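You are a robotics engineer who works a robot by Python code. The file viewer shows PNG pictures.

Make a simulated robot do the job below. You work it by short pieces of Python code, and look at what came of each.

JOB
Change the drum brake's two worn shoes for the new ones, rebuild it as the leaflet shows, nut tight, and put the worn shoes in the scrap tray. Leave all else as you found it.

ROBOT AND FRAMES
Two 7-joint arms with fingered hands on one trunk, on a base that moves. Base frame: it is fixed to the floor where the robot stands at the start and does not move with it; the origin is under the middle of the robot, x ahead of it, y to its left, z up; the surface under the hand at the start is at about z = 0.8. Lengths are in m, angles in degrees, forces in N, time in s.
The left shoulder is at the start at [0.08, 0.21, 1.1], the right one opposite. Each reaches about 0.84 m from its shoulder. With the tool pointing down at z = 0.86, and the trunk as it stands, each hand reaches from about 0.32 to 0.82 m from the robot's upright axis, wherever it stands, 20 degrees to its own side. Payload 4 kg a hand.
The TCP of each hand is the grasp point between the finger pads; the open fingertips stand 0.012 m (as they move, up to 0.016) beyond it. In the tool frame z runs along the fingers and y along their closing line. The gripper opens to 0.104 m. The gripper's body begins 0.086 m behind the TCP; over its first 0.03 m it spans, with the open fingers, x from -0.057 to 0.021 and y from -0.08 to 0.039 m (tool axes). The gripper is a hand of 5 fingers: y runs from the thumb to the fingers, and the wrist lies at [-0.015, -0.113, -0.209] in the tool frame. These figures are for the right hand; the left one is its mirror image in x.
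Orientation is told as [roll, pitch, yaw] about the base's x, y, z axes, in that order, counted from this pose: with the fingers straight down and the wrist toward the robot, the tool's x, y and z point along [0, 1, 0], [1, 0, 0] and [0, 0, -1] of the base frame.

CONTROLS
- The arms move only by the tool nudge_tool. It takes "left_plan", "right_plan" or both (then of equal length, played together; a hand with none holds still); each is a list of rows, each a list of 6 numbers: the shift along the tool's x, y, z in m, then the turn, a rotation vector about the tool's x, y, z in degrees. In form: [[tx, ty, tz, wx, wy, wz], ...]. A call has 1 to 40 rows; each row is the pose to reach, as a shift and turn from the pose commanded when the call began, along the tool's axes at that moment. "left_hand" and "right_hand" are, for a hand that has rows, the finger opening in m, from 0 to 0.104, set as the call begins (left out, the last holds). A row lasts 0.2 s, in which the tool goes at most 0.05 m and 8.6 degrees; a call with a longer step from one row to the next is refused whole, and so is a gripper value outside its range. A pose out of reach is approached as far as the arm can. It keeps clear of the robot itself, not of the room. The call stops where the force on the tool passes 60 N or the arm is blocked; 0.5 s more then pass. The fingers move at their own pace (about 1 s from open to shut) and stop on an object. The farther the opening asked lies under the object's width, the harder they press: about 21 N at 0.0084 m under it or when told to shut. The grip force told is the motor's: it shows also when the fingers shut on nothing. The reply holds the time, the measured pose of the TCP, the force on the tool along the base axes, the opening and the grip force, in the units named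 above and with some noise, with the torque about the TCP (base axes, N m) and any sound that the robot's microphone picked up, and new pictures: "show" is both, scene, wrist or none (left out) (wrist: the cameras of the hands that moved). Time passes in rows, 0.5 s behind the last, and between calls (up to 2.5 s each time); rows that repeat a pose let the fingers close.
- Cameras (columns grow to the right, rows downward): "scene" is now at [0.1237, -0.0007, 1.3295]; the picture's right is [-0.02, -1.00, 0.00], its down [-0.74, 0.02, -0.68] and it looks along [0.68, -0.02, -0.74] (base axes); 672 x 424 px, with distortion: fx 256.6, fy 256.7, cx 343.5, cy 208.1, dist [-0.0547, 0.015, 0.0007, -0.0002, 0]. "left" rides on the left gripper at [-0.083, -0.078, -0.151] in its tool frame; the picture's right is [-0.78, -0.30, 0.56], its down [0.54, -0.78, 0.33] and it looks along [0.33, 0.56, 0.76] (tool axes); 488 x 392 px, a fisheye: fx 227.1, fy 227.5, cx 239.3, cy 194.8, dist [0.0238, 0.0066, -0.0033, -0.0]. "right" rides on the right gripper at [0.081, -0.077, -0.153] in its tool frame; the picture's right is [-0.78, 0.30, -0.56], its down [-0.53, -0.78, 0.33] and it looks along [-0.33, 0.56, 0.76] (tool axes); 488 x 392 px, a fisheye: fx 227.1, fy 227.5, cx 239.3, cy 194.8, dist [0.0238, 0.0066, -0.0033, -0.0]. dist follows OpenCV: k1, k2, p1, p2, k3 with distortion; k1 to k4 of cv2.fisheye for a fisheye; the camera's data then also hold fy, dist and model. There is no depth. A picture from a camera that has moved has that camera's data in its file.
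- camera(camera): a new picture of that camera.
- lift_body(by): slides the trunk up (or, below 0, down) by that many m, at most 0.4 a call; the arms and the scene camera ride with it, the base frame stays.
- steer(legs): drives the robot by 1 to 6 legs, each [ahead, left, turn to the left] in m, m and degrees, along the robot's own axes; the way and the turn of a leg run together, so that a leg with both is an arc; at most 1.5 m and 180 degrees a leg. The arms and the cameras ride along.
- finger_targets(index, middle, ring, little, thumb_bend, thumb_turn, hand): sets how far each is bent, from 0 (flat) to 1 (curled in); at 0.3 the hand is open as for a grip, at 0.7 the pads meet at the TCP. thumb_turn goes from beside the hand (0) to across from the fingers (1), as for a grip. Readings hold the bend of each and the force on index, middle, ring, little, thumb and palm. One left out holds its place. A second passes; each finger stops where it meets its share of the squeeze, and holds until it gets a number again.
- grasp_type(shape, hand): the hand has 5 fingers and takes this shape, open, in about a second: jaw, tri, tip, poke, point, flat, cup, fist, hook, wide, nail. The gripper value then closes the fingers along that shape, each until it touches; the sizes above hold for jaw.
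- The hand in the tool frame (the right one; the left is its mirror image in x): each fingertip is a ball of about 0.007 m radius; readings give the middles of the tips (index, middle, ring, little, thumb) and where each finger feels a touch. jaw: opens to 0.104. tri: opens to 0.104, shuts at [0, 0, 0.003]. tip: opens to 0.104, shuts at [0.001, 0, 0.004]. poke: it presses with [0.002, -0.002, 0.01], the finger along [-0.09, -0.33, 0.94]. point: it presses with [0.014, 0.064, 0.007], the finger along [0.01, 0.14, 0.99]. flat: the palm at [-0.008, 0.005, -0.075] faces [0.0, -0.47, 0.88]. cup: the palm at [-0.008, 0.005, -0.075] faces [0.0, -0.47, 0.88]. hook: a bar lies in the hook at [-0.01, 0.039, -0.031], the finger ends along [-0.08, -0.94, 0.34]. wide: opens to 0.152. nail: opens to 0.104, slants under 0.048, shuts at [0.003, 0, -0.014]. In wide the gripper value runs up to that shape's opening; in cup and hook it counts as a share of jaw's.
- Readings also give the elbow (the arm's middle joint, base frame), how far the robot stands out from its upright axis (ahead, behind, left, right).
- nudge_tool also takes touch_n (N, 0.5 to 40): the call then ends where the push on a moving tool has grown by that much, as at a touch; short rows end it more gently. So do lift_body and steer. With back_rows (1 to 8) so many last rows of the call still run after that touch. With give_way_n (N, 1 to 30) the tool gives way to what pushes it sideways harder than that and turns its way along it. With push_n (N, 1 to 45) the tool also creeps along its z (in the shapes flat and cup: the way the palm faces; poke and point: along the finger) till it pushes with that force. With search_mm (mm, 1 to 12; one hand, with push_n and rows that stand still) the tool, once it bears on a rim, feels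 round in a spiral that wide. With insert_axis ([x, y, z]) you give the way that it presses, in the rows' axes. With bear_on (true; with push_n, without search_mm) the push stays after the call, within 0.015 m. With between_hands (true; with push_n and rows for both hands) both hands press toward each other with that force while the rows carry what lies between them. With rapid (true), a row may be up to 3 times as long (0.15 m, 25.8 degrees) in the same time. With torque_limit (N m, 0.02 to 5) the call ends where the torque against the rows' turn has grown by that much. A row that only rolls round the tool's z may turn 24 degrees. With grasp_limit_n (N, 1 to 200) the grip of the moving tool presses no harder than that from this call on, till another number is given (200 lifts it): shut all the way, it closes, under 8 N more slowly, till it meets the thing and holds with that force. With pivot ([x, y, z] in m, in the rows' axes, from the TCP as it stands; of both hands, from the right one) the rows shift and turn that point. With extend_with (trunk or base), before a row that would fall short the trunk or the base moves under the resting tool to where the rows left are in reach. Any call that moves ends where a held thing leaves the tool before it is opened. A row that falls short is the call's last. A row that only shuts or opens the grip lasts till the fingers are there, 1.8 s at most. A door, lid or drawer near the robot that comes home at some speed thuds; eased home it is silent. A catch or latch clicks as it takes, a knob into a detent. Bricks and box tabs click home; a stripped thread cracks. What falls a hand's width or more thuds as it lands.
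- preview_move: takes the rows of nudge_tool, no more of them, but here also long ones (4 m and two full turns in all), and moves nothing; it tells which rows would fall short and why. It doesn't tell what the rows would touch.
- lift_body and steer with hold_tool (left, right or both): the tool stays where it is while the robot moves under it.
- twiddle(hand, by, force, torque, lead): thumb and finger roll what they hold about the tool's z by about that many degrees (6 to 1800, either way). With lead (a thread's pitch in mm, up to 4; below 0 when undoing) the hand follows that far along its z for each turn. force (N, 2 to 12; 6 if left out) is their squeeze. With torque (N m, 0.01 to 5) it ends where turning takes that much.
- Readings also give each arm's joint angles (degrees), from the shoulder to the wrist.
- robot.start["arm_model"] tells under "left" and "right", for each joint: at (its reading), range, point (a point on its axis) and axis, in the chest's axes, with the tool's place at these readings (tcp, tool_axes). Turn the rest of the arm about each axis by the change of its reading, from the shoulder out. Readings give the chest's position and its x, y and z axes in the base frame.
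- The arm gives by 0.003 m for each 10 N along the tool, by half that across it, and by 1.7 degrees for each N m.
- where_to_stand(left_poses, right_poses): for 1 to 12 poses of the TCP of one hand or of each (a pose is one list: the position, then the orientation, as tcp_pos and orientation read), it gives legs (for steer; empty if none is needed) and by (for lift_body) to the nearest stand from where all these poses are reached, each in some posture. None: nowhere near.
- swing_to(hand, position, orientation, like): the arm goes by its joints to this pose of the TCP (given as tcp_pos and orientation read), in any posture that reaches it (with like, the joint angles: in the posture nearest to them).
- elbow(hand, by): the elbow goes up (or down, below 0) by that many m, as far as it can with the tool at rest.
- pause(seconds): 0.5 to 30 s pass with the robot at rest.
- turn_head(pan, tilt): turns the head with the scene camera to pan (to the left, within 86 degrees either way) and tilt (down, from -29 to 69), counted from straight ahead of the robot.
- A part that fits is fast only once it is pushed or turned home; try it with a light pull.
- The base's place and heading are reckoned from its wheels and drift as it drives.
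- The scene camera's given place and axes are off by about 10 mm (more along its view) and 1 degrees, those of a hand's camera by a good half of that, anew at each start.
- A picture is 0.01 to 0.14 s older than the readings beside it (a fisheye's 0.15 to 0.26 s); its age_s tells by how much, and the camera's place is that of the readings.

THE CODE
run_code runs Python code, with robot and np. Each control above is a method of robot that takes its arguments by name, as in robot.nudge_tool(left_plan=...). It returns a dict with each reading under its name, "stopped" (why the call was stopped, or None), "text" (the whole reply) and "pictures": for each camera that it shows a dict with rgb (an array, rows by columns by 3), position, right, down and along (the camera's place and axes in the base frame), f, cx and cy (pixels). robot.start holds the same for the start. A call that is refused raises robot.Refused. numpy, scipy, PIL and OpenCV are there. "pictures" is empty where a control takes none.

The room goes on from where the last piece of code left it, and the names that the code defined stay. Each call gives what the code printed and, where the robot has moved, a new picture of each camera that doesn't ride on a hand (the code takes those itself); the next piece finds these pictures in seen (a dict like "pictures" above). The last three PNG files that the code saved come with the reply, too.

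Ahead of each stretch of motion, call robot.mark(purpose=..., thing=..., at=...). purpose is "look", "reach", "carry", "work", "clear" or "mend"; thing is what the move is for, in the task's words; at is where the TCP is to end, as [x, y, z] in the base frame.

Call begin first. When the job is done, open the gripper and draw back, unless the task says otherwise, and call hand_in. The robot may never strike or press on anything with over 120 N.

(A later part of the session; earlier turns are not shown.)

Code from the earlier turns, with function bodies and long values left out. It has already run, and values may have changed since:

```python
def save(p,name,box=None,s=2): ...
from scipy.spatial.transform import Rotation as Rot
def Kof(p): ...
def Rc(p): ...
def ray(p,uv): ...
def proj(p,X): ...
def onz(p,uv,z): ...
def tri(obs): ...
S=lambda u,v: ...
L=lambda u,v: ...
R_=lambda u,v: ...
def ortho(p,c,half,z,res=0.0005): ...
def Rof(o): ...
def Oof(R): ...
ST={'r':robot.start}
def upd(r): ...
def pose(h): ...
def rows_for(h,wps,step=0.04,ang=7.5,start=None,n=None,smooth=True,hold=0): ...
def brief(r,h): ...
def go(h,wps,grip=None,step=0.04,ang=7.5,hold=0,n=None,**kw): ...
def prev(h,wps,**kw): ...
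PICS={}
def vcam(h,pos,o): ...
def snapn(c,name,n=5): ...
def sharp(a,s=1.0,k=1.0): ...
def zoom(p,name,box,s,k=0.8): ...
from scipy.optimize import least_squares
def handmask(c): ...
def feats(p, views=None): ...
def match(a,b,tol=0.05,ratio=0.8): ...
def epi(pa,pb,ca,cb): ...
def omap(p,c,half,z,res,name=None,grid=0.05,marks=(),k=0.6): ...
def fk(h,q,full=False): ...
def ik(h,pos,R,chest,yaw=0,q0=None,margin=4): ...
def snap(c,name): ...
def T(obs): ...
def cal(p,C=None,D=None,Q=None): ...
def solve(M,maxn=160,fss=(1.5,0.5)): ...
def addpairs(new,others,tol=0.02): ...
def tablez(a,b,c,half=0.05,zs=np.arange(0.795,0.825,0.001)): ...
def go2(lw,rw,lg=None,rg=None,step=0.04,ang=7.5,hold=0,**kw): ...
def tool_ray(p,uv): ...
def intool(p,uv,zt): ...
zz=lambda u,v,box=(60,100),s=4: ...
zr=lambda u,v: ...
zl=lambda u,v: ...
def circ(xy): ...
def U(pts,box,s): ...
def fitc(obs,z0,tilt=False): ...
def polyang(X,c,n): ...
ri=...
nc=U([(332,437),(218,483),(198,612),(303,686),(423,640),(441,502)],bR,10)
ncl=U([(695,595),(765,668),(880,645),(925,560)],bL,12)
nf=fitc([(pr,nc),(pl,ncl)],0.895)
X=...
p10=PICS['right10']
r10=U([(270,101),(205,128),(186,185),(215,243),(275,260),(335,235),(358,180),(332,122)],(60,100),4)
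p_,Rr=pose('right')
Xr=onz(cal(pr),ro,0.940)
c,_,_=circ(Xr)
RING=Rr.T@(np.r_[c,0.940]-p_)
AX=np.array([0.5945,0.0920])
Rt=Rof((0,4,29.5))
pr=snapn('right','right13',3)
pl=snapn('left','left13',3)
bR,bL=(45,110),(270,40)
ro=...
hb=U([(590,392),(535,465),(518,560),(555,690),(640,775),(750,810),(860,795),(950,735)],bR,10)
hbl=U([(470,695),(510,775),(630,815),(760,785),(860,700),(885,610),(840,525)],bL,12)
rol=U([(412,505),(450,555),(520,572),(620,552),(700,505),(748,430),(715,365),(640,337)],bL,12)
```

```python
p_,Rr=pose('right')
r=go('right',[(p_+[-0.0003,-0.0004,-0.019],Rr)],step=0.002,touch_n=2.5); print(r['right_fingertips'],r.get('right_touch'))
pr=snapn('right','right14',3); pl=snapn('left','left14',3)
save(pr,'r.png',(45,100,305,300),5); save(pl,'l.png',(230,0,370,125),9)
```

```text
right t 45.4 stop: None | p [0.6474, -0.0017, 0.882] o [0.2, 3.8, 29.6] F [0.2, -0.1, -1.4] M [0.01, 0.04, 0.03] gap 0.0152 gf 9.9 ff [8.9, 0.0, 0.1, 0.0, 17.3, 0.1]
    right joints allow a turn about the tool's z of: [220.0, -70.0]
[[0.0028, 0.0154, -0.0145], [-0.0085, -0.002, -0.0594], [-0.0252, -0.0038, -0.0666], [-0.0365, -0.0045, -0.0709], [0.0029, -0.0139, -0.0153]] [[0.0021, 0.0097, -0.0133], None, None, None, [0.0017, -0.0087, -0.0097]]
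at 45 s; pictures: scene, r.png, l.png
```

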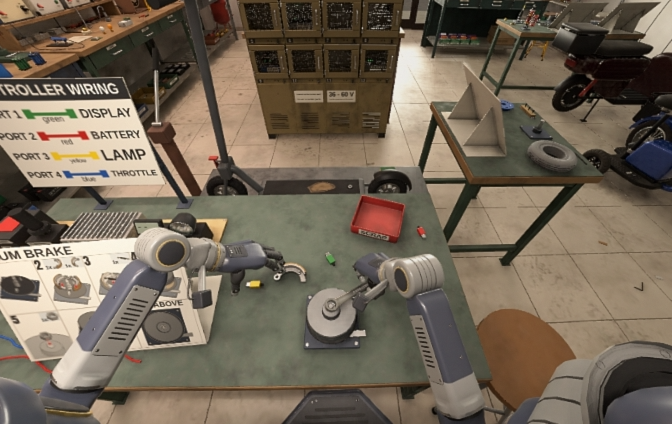

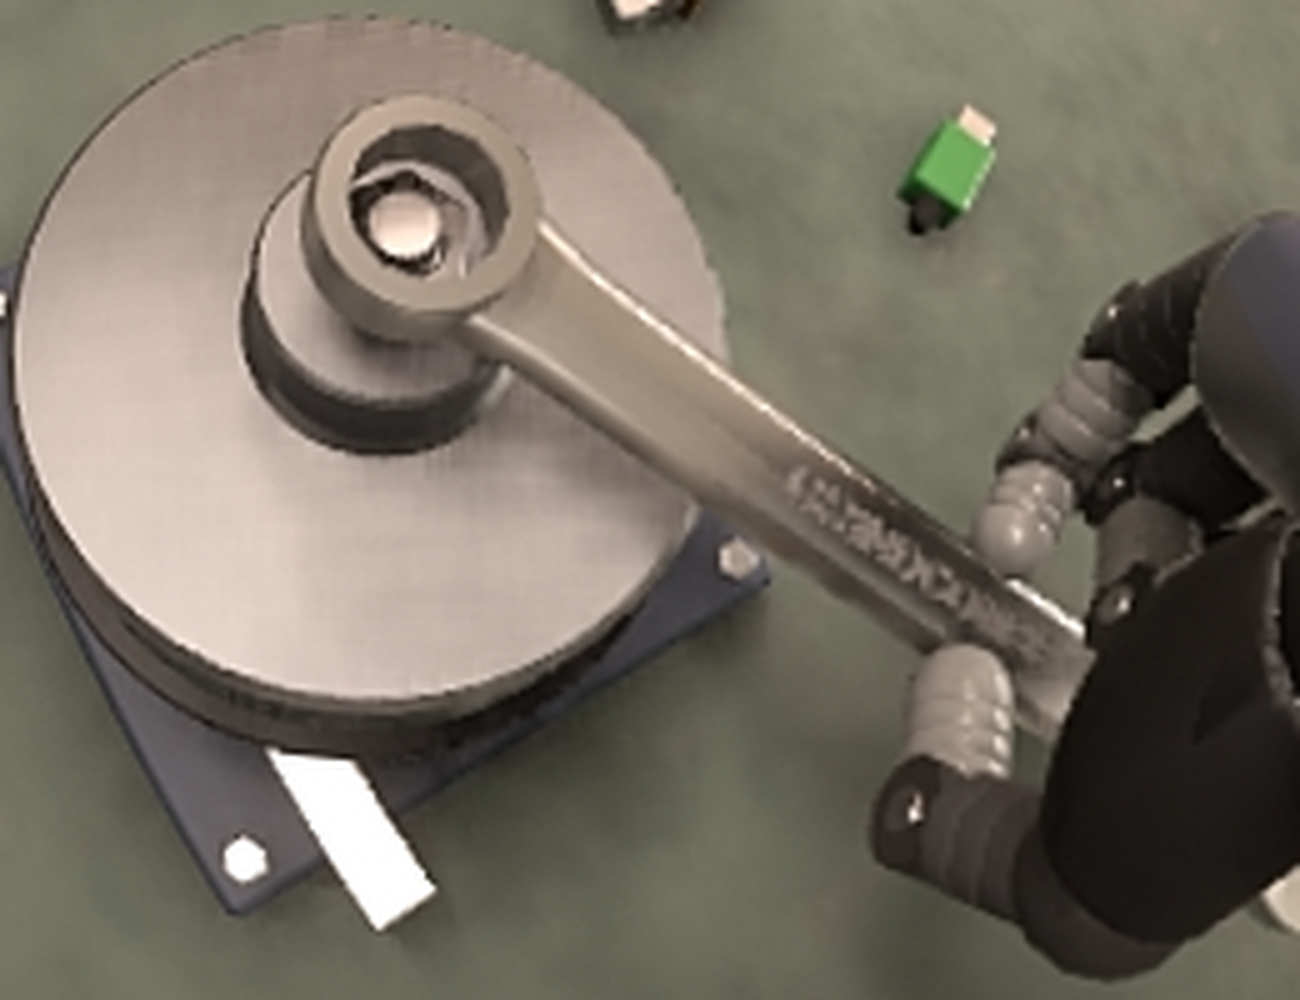

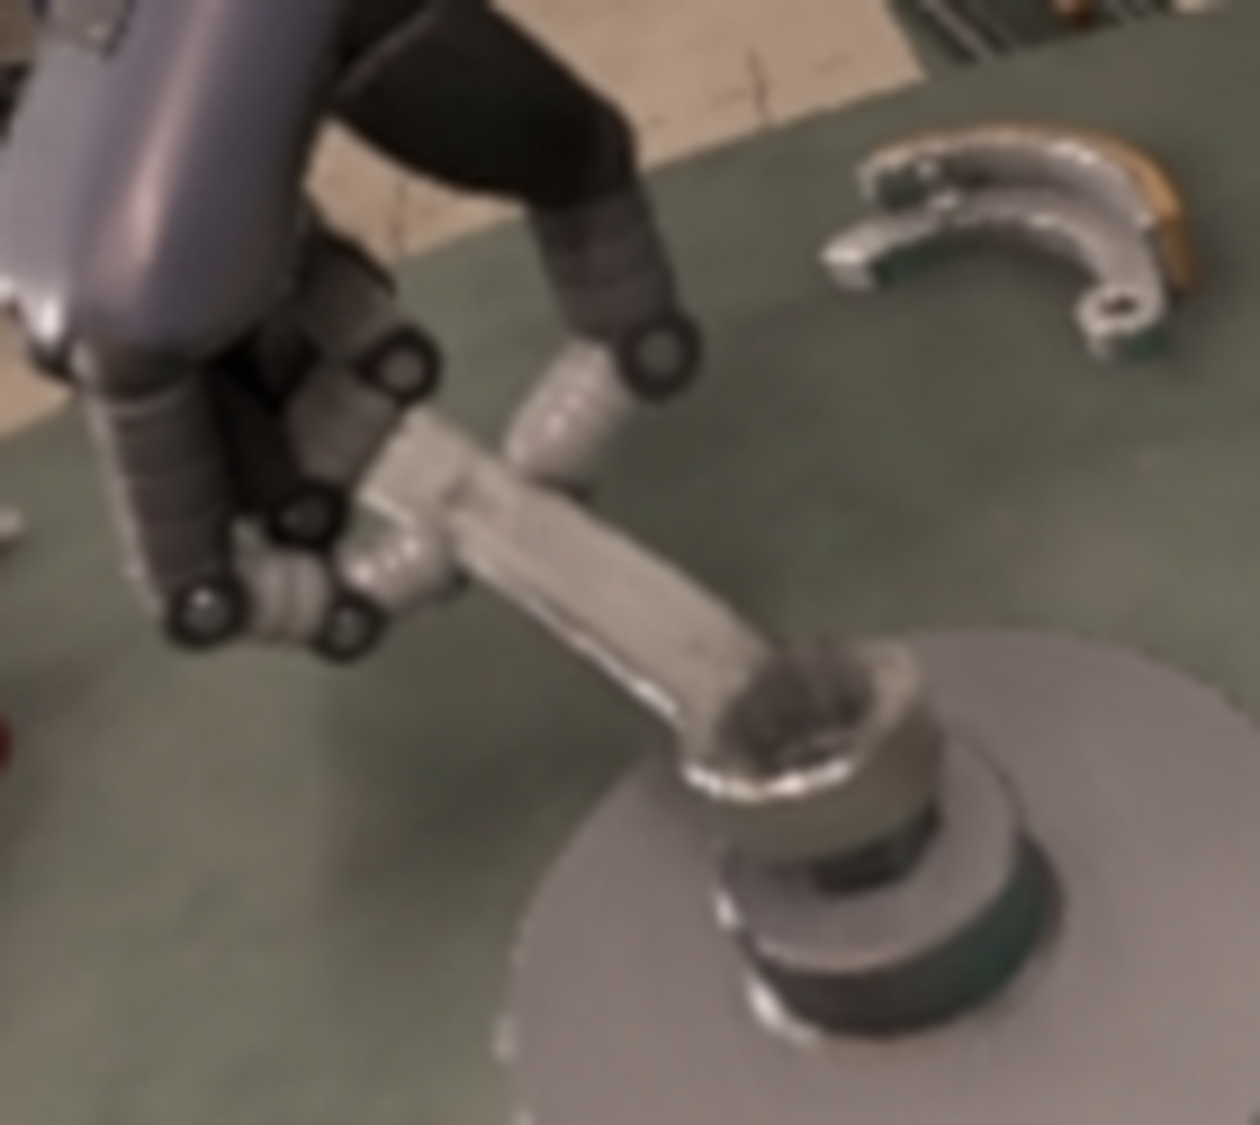

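```python
pr=snapn('right','right14',6)
save(pr,'r.png',(90,110,170,200),13)
omap(pr,(0.594,0.092),0.028,0.8965,0.00005,'o.png',grid=0.005,k=0.8)
```

```text
at 45 s; pictures: r.png, o.png
```

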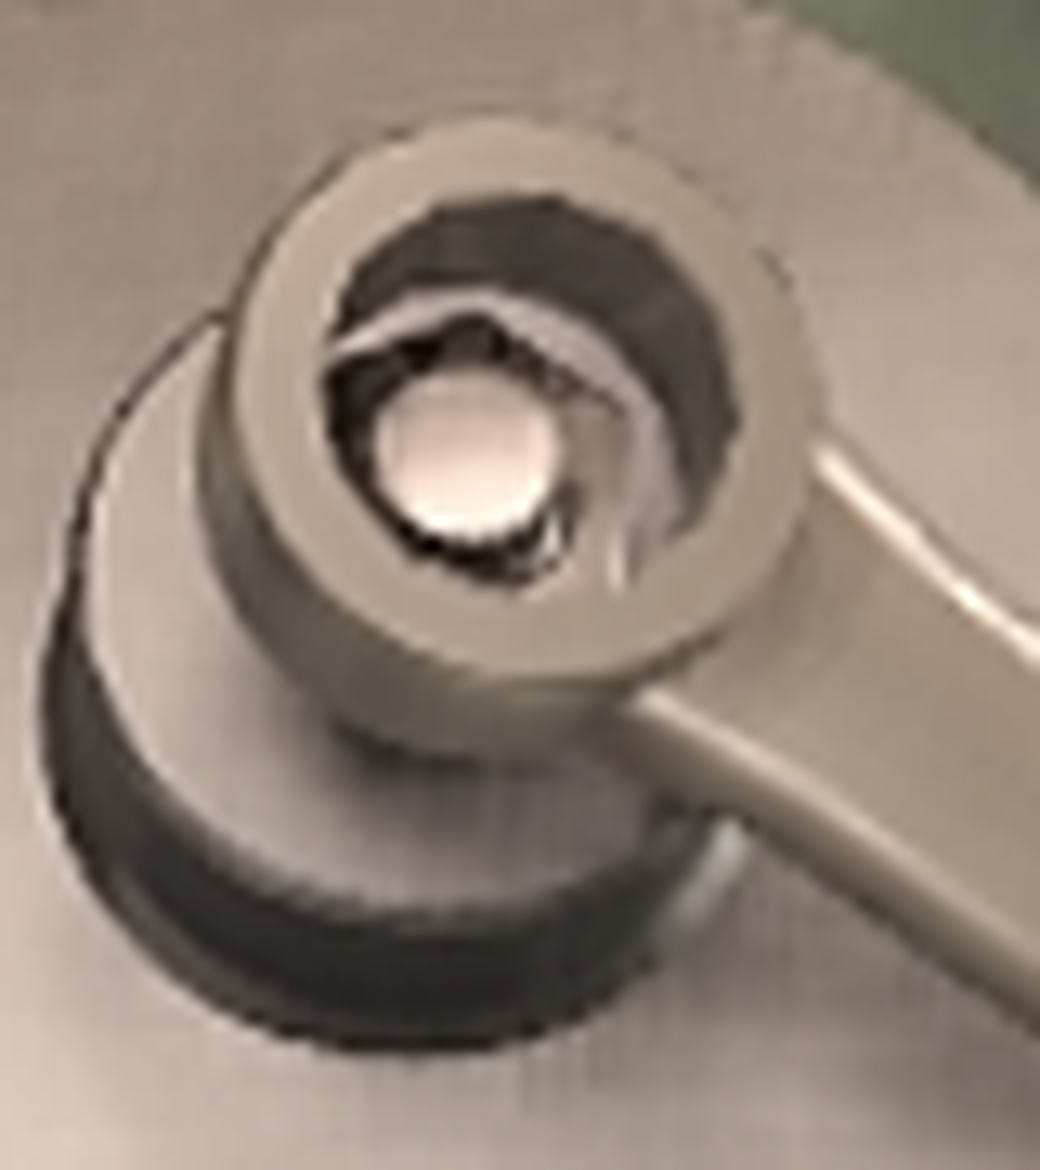

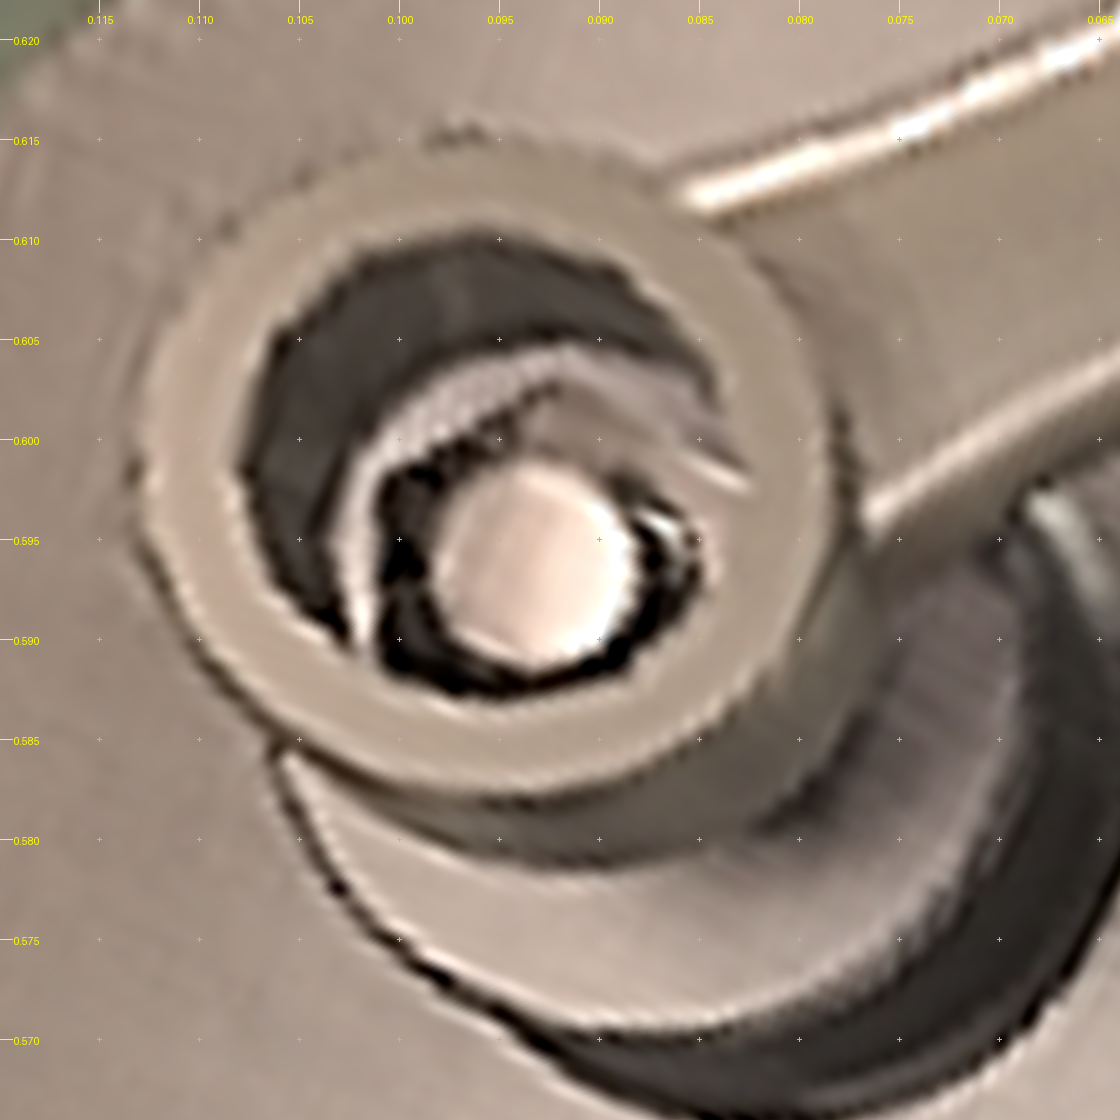

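```python
def about(h,piv,axis,deg,shift=(0,0,0),start=None):
    p_,Rr=start or pose(h); Q=Rot.from_rotvec(np.array(axis,float)/np.linalg.norm(axis)*np.radians(deg)).as_matrix()
    return np.array(piv)+Q@(p_-piv)+np.array(shift),Q@Rr
perp=np.array([np.cos(np.radians(29.5)),np.sin(np.radians(29.5)),0])
w=about('right',np.array([0.5935,0.0915,0.8965]),perp,-5.0,(-0.0016,0.0002,0)); print(w[0])
r=go('right',[w],n=4,hold=2)
pr=snapn('right','right15',4); pl=snapn('left','left15',3)
omap(pr,(0.594,0.092),0.028,0.8965,0.00005,'o.png',grid=0.005,k=0.8); save(pl,'l.png',(230,0,370,125),7)
```

```text
[ 0.6462 -0.0022  0.8914]
right t 46.8 stop: None | p [0.6463, -0.0035, 0.8919] o [-4.9, 3.7, 29.5] F [-0.5, 1.2, -0.8] M [0.01, 0.03, -0.03] gap 0.0152 gf 10.1 ff [8.7, 0.0, 0.0, 0.0, 16.1, 0.0]
    right joints allow a turn about the tool's z of: [210.0, -70.0]
at 47 s; pictures: scene, o.png, l.png
```

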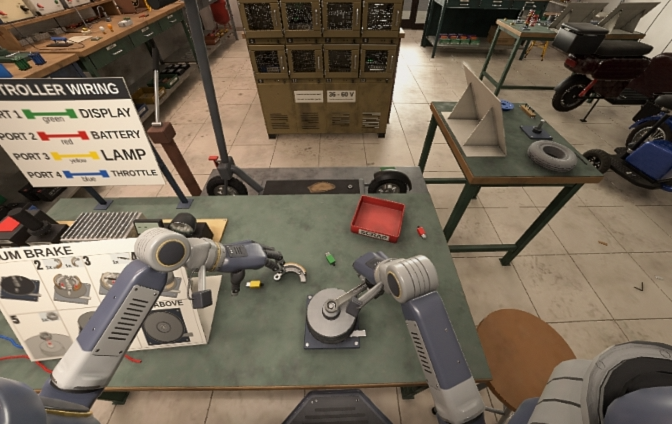

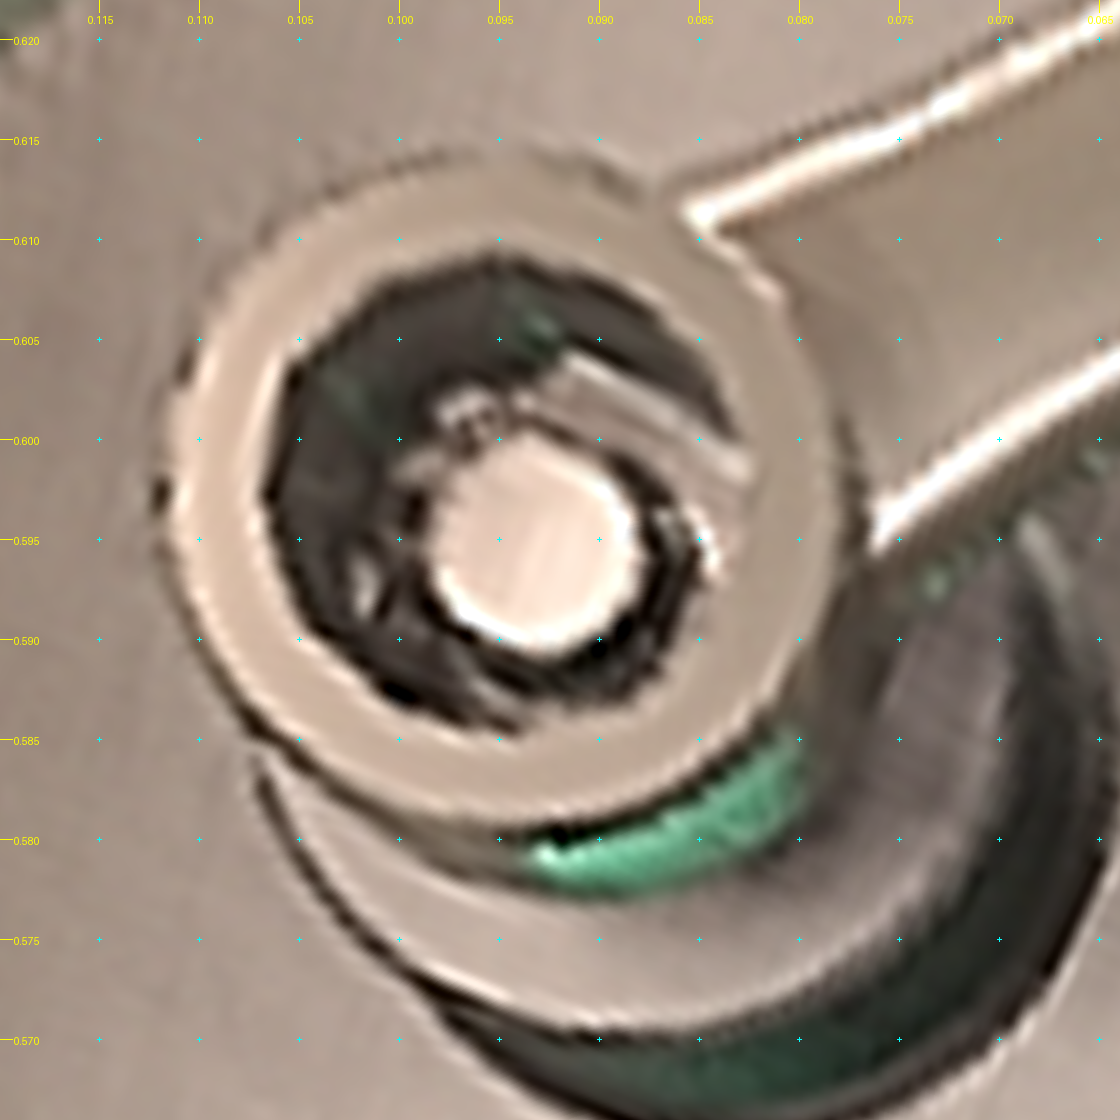

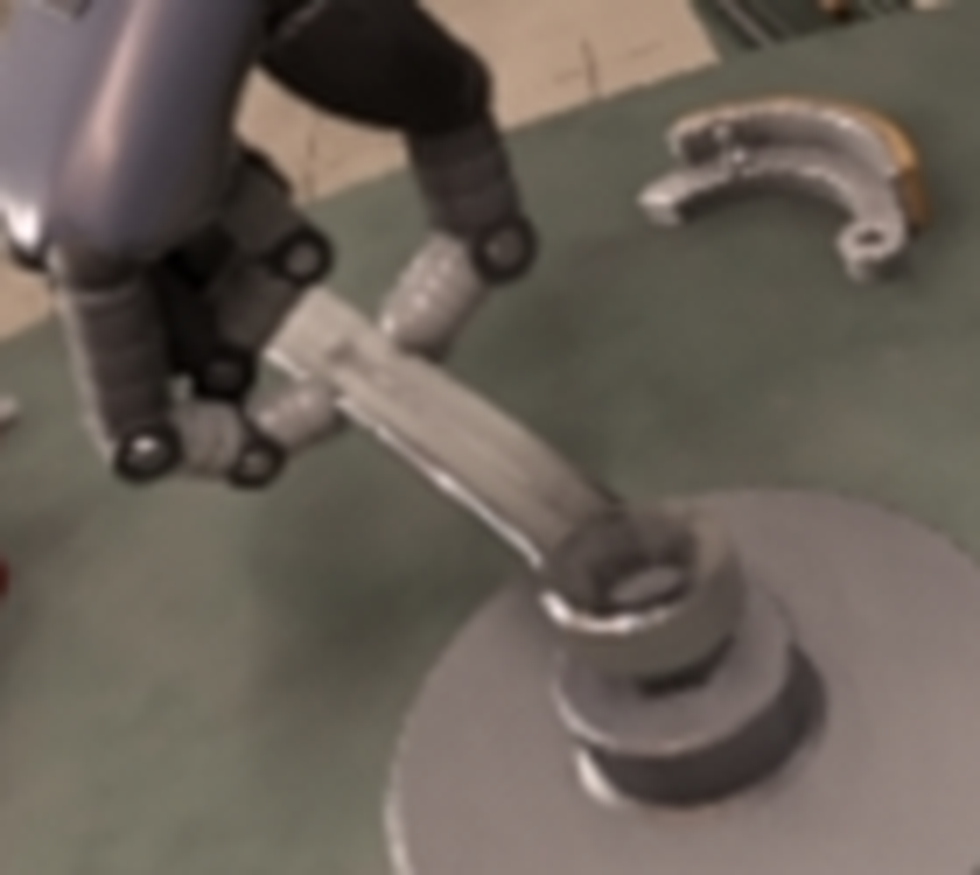

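```python
p_,Rr=pose('right')
w=about('right',p_+Rr@[0,0,-0.012],perp,-1.5,(0,0,-0.0055))
r=go('right',[w],n=5,touch_n=4); print(r['right_fingertips'],r.get('right_touch'))
pr=snapn('right','right16',4); pl=snapn('left','left16',3)
save(pr,'r.png',(45,100,305,300),4); save(pl,'l.png',(230,0,370,125),8)
```

```text
right t 48.1 stop: None | p [0.6465, -0.0046, 0.8845] o [-6.4, 3.7, 29.2] F [0.8, 0.5, -2.1] M [0.02, 0.01, -0.05] gap 0.015 gf 10.4 ff [9.7, 0.1, 0.0, 0.1, 8.6, 0.1]
    right joints allow a turn about the tool's z of: [210.0, -70.0]
[[0.0028, 0.0154, -0.0145], [-0.0085, -0.002, -0.0594], [-0.0252, -0.0038, -0.0666], [-0.0365, -0.0045, -0.0709], [0.0013, -0.0142, -0.015]] [[0.0015, 0.0105, -0.0111], None, None, None, [-0.0005, -0.0093, -0.0084]]
at 48 s; pictures: scene, r.png, l.png
```

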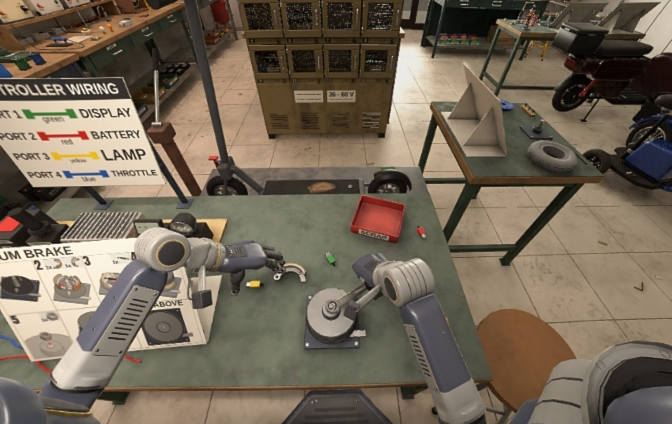

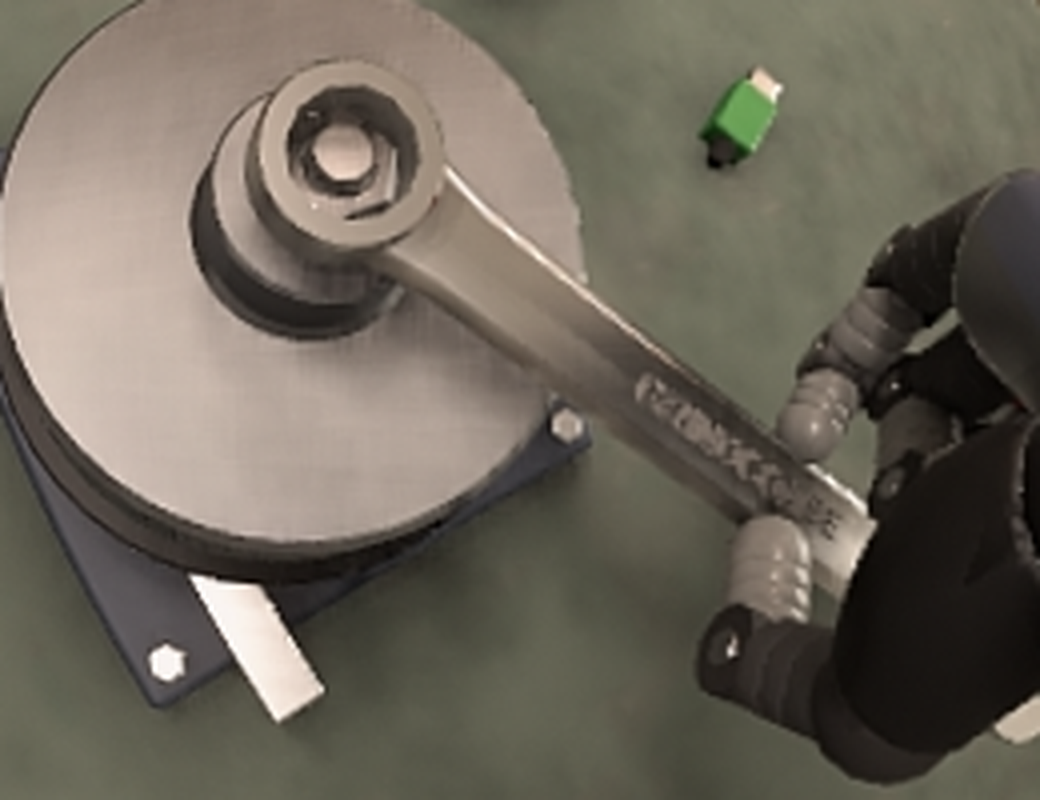

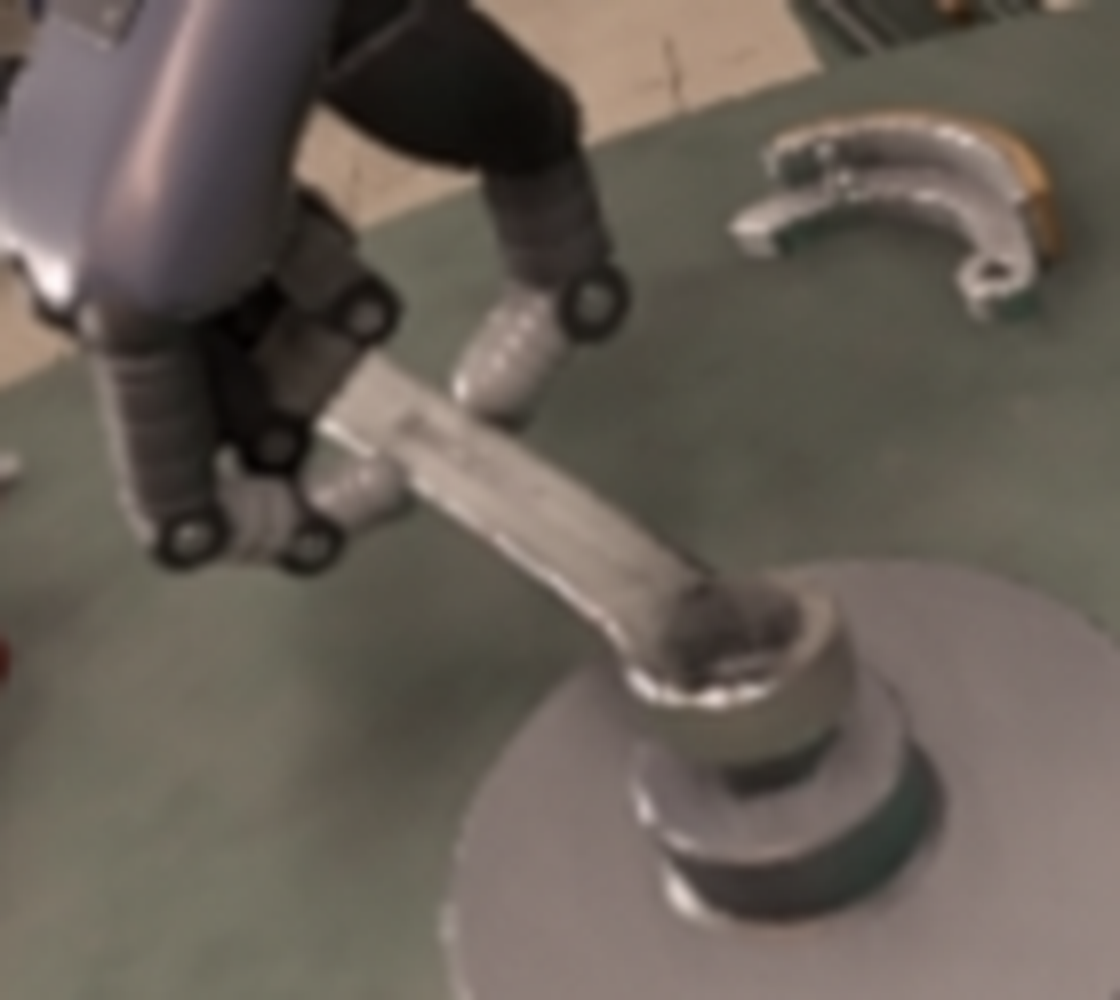

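```python
omap(pr,(0.594,0.092),0.028,0.8965,0.00005,'o.png',grid=0.005,k=0.8)
save(pr,'r.png',(90,105,170,195),13)
r=upd(robot.pause(seconds=0.6)); brief(r,'right'); print(r['right_fingertips'],r.get('right_touch'),r.get('right_mean force'))
```

```text
right t 48.7 stop: None | p [0.6464, -0.0046, 0.8844] o [-6.4, 3.7, 29.2] F [0.5, 0.1, -0.4] M [0.0, 0.01, -0.04] gap 0.015 gf 10.0 ff [9.7, 0.0, 0.0, 0.0, 8.5, 0.0]
[[0.0028, 0.0154, -0.0145], [-0.0085, -0.002, -0.0594], [-0.0252, -0.0038, -0.0666], [-0.0365, -0.0045, -0.0709], [0.0013, -0.0142, -0.015]] [[0.002, 0.011, -0.0109], None, None, None, [0.0, -0.0084, -0.0071]] [0.47, -0.15, -1.54]
at 49 s; pictures: scene, o.png, r.png
```

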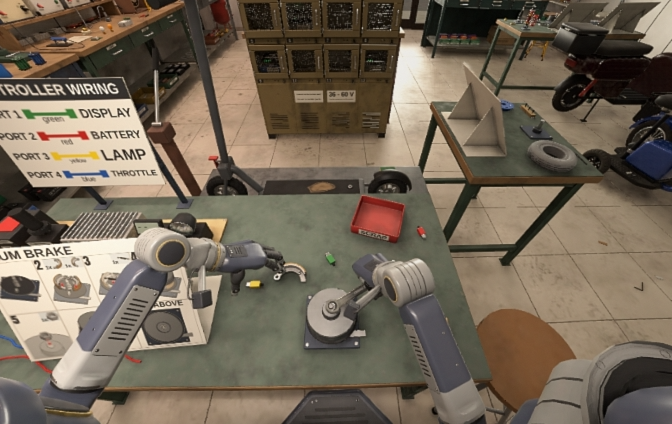

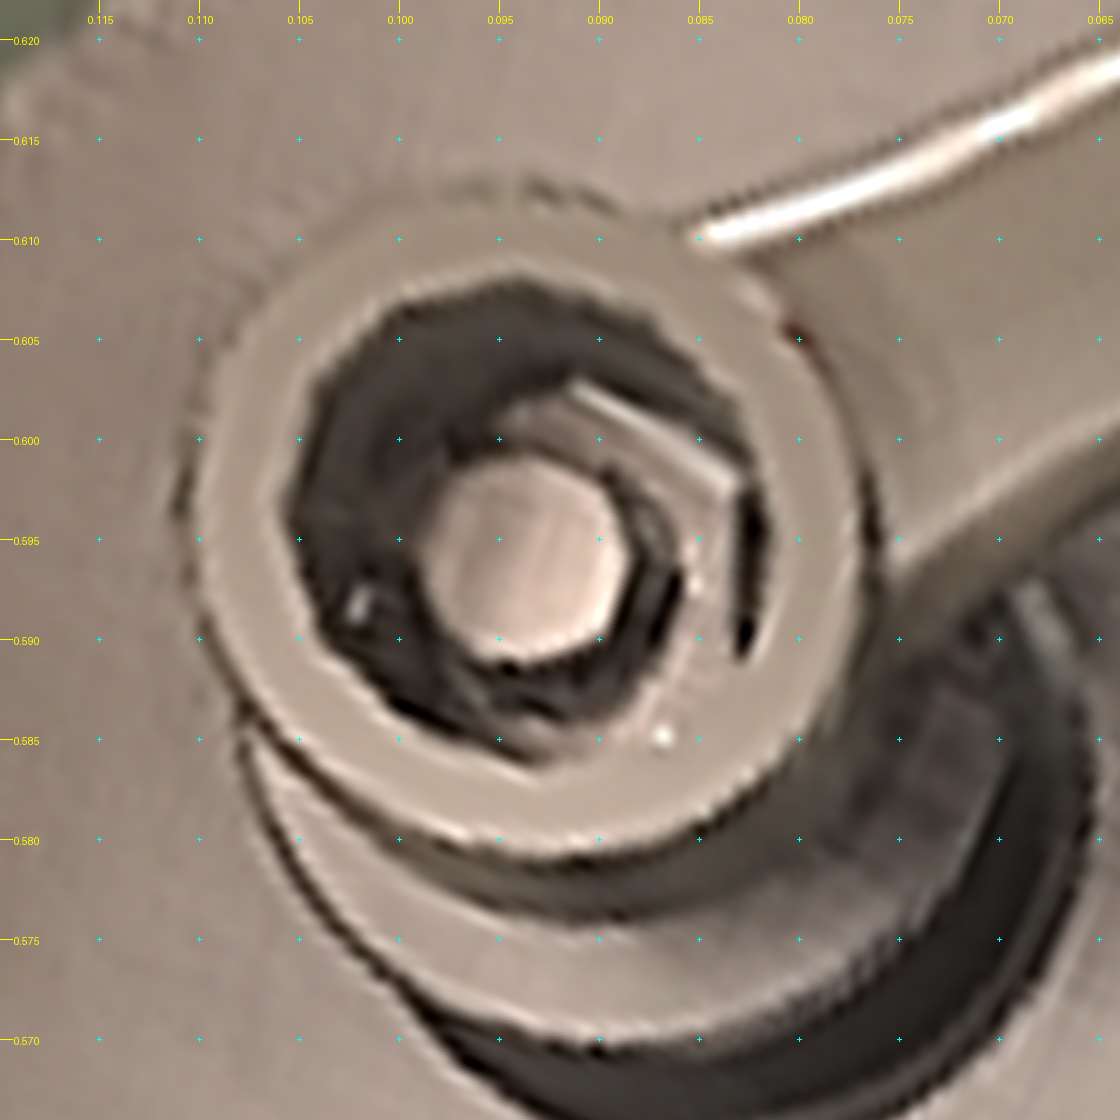

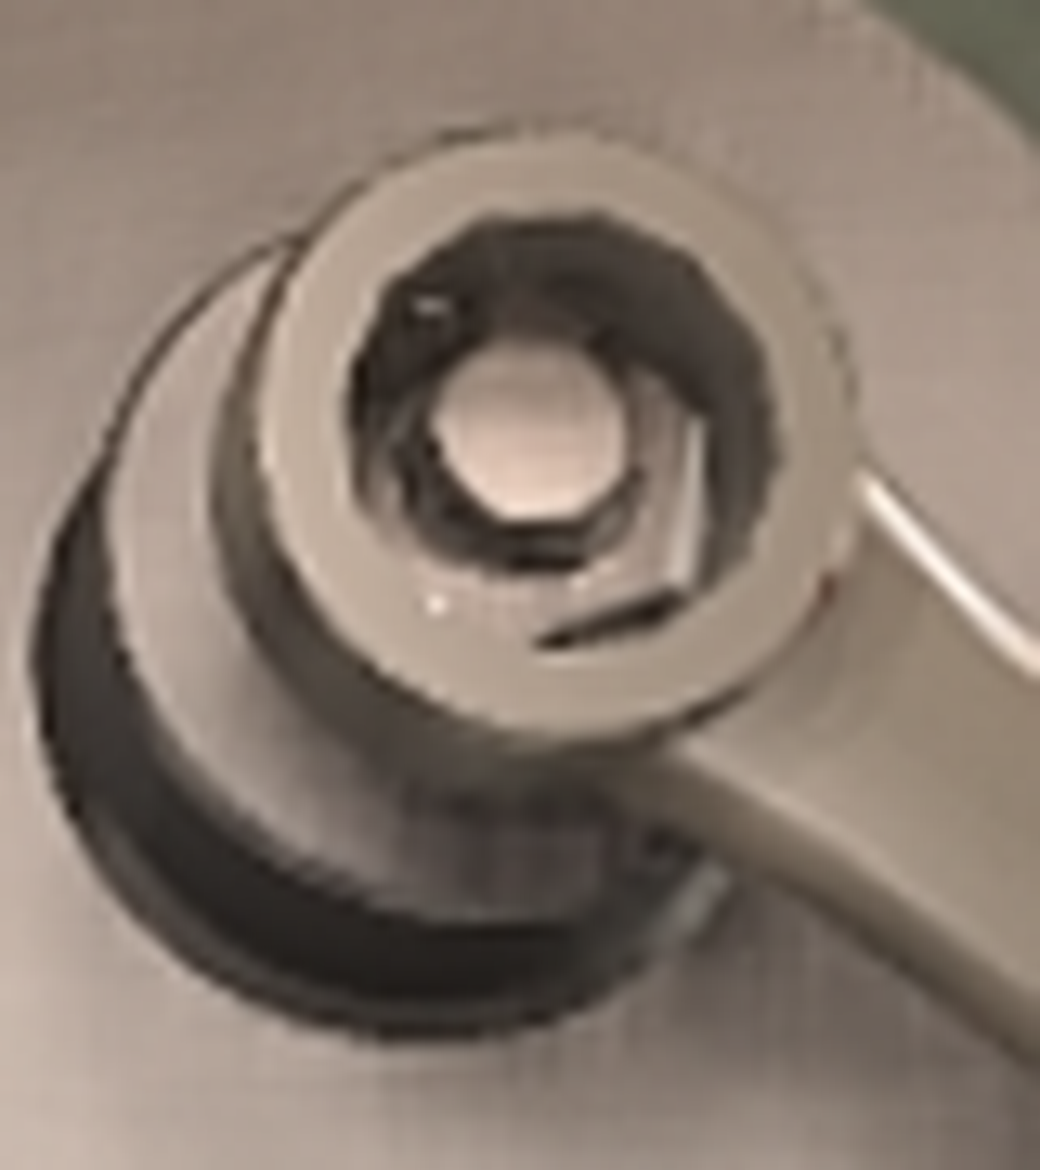

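```python
AX=np.array([0.5930,0.0922])
Rl=Rof((0,-28,-60)); POKE=np.array([-0.002,-0.002,0.01])
pt=np.r_[AX+0.0135*np.array([-0.5,0.866]),0.922]
robot.mark(purpose='reach',thing='spanner ring',at=list(pt-Rl@POKE))
r=upd(robot.grasp_type(shape='poke',hand='left')); print(r['left_fingertips'])
tip=np.array(r['left_fingertips'][0])
tg=pt+[0,0,0.007]-Rl@tip
prev('left',[(tg+[-0.01,0.03,0.012],Rl),(tg,Rl)])
r=go('left',[(tg+[-0.01,0.03,0.012],Rl),(tg,Rl)],step=0.03,hold=1); print(r['left_elbow'])
pr=snapn('right','right17',3); pl=snapn('left','left17',3)
save(pr,'r.png',(20,40,305,300),4); save(pl,'l.png',(120,80,380,300),4)
```

```text
[[-0.003, -0.0044, 0.0024], [0.0097, -0.0035, -0.0423], [0.0247, -0.0065, -0.0503], [0.038, -0.0094, -0.0567], [-0.0148, 0.0033, -0.0355]]
every row is in reach
left fingertips at the last pose, as now bent (base frame): [[0.586, 0.105, 0.927], [0.587, 0.13, 0.966], [0.597, 0.143, 0.972], [0.606, 0.153, 0.976], [0.57, 0.11, 0.964]]
left t 53.0 stop: None | p [0.5935, 0.105, 0.9295] o [-0.2, -28.0, -59.7] F [-0.7, 1.0, 0.0] M [0.01, -0.02, 0.0] gap 0.0 gf 0.0 ff [0.0, 0.1, 0.0, 0.1, 0.0, 0.0]
    left joints allow a turn about the tool's z of: [280.0, -10.0]
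[0.3016, 0.5058, 1.0476]
at 53 s; pictures: scene, r.png, l.png
```

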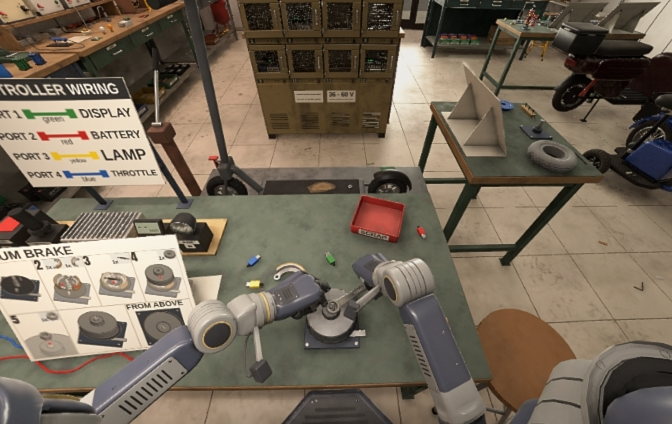

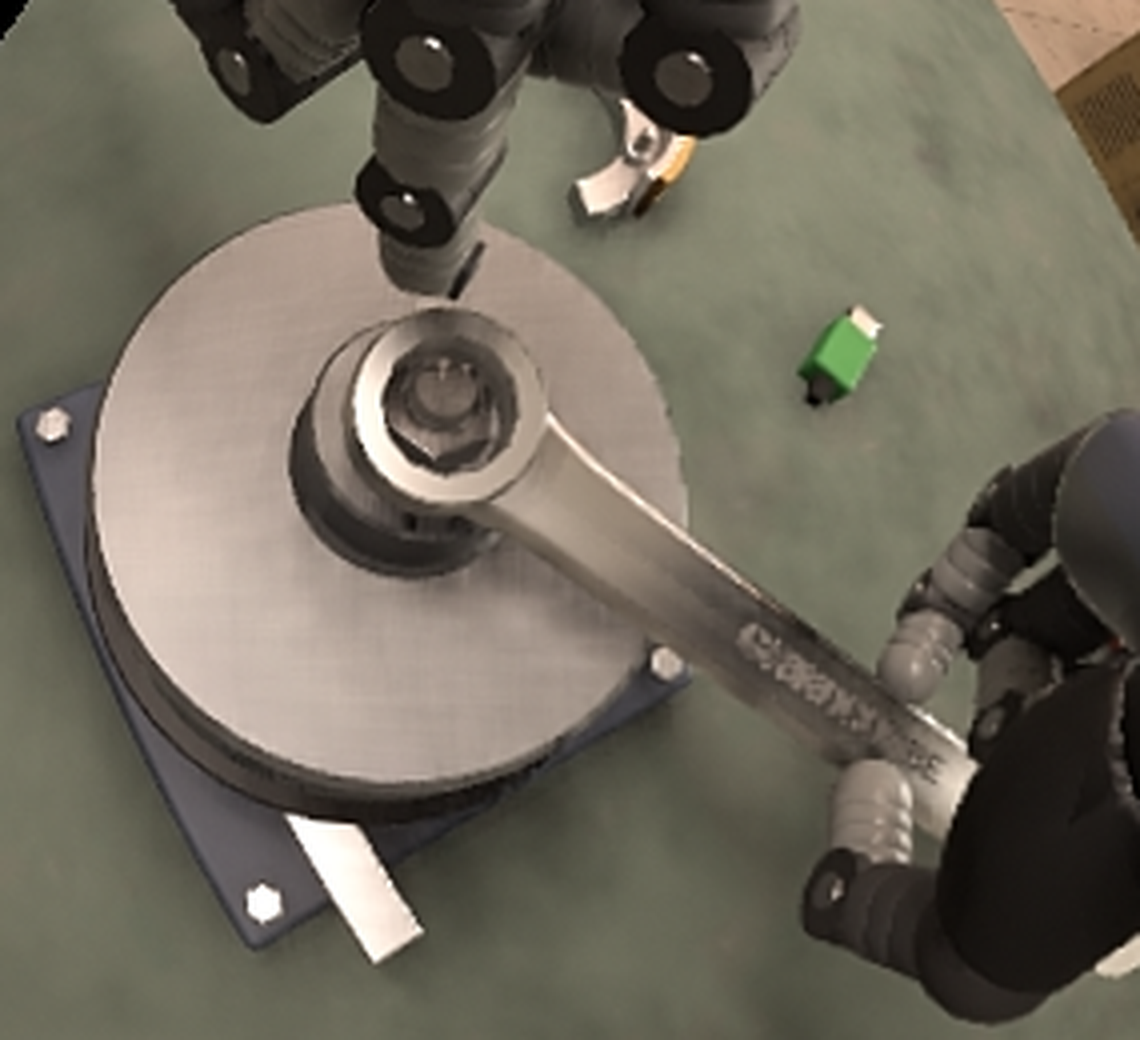

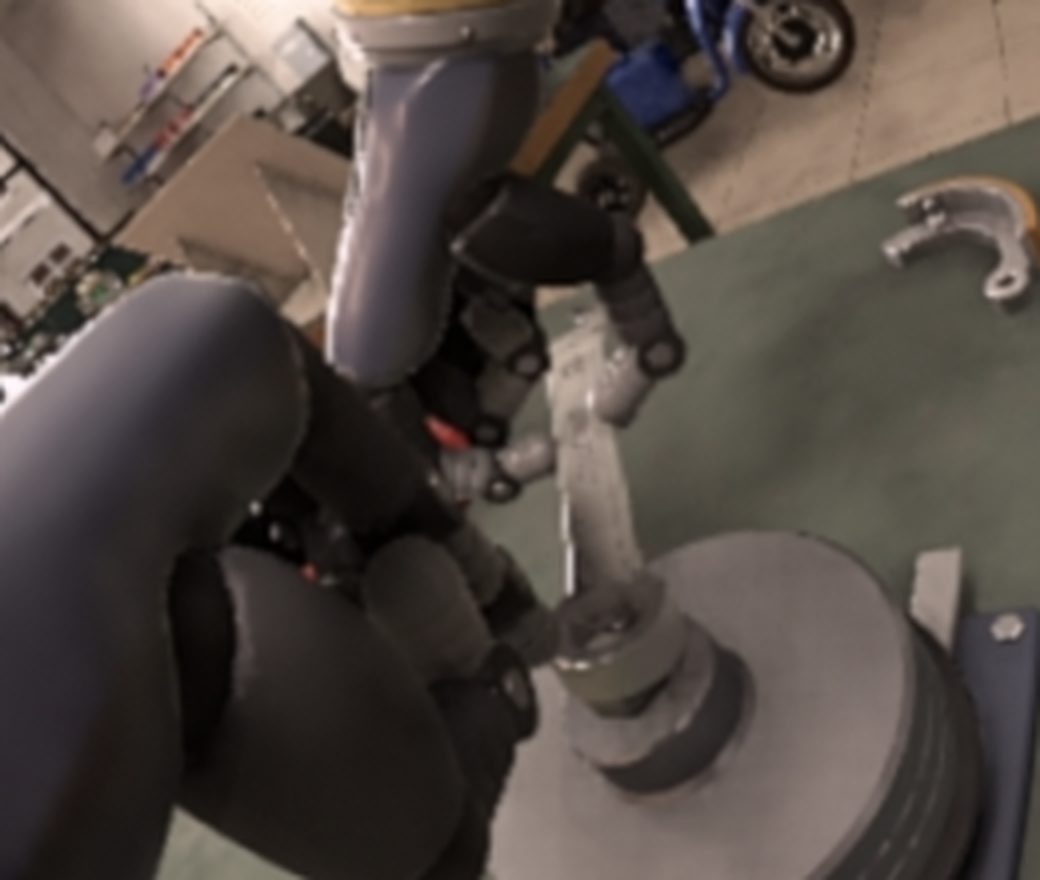

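```python
pL,RL=pose('left'); ft=pL+RL@np.array(ST['r']['left_fingertips'][0]); print(ft,(proj(cal(pr),ft)-[20,40])*4,(proj(cal(pl),ft)-[120,80])*4)
print(T([(pr,U([(424,250)],(20,40),4)[0]),(pl,U([(533,638)],(120,80),4)[0])]), T([(pr,U([(443,390)],(20,40),4)[0]),(pl,U([(618,632)],(120,80),4)[0])]))
robot.mark(purpose='work',thing='spanner ring',at=list(pL+[0,0,-0.024]))
r=go('left',[(pL+[-0.0005,0,-0.028],RL)],step=0.003,touch_n=6); brief(r,'right'); print(r.get('left_touch'),r.get('right_touch'))
pr=snapn('right','right18',3); pl=snapn('left','left18',3)
save(pr,'r.png',(20,40,305,300),4); save(pl,'l.png',(120,80,380,300),4)
```

```text
[0.5903 0.1036 0.9264] [444.5152 245.204 ] [524.6818 629.5864]
(array([0.5879, 0.1047, 0.9254]), [array([ 0.5, -0.7]), array([ 0.6, -0. ])]) (array([0.5886, 0.0898, 0.9055]), [array([-1.4,  1.8]), array([-1.6,  0.2])])
left t 54.8 stop: stopped in row 6 (left hand): the force on the tool changed by as much as was asked; the commanded pose now lies on the row's line, as far along as the tool got | p [0.5918, 0.106, 0.9193] o [-0.2, -28.1, -59.8] F [-0.5, 1.2, 2.7] M [0.03, -0.03, 0.04] gap 0.0 gf 0.1 ff [2.6, 0.1, 0.0, 0.0, 0.0, 0.0]
    left joints allow a turn about the tool's z of: [10.0, -10.0] / stopped in row 6 (left hand): the force on the tool changed by as much as was asked; the commanded pose now lies on the row's line, as far along as the tool got
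right t 54.8 stop: stopped in row 6 (left hand): the force on the tool changed by as much as was asked; the commanded pose now lies on the row's line, as far along as the tool got | p [0.6464, -0.0047, 0.8844] o [-6.4, 3.7, 29.2] F [0.1, -0.5, -2.2] M [0.03, 0.07, 0.0] gap 0.0152 gf 9.8 ff [9.1, 0.0, 0.1, 0.0, 8.1, 0.0]
    left joints allow a turn about the tool's z of: [10.0, -10.0] / stopped in row 6 (left hand): the force on the tool changed by as much as was asked; the commanded pose now lies on the row's line, as far along as the tool got
[[0.0, 0.0035, 0.0101], None, None, None, None] [[0.002, 0.0104, -0.0109], None, None, None, [0.0, -0.0092, -0.0085]]
at 55 s; pictures: scene, r.png, l.png
```

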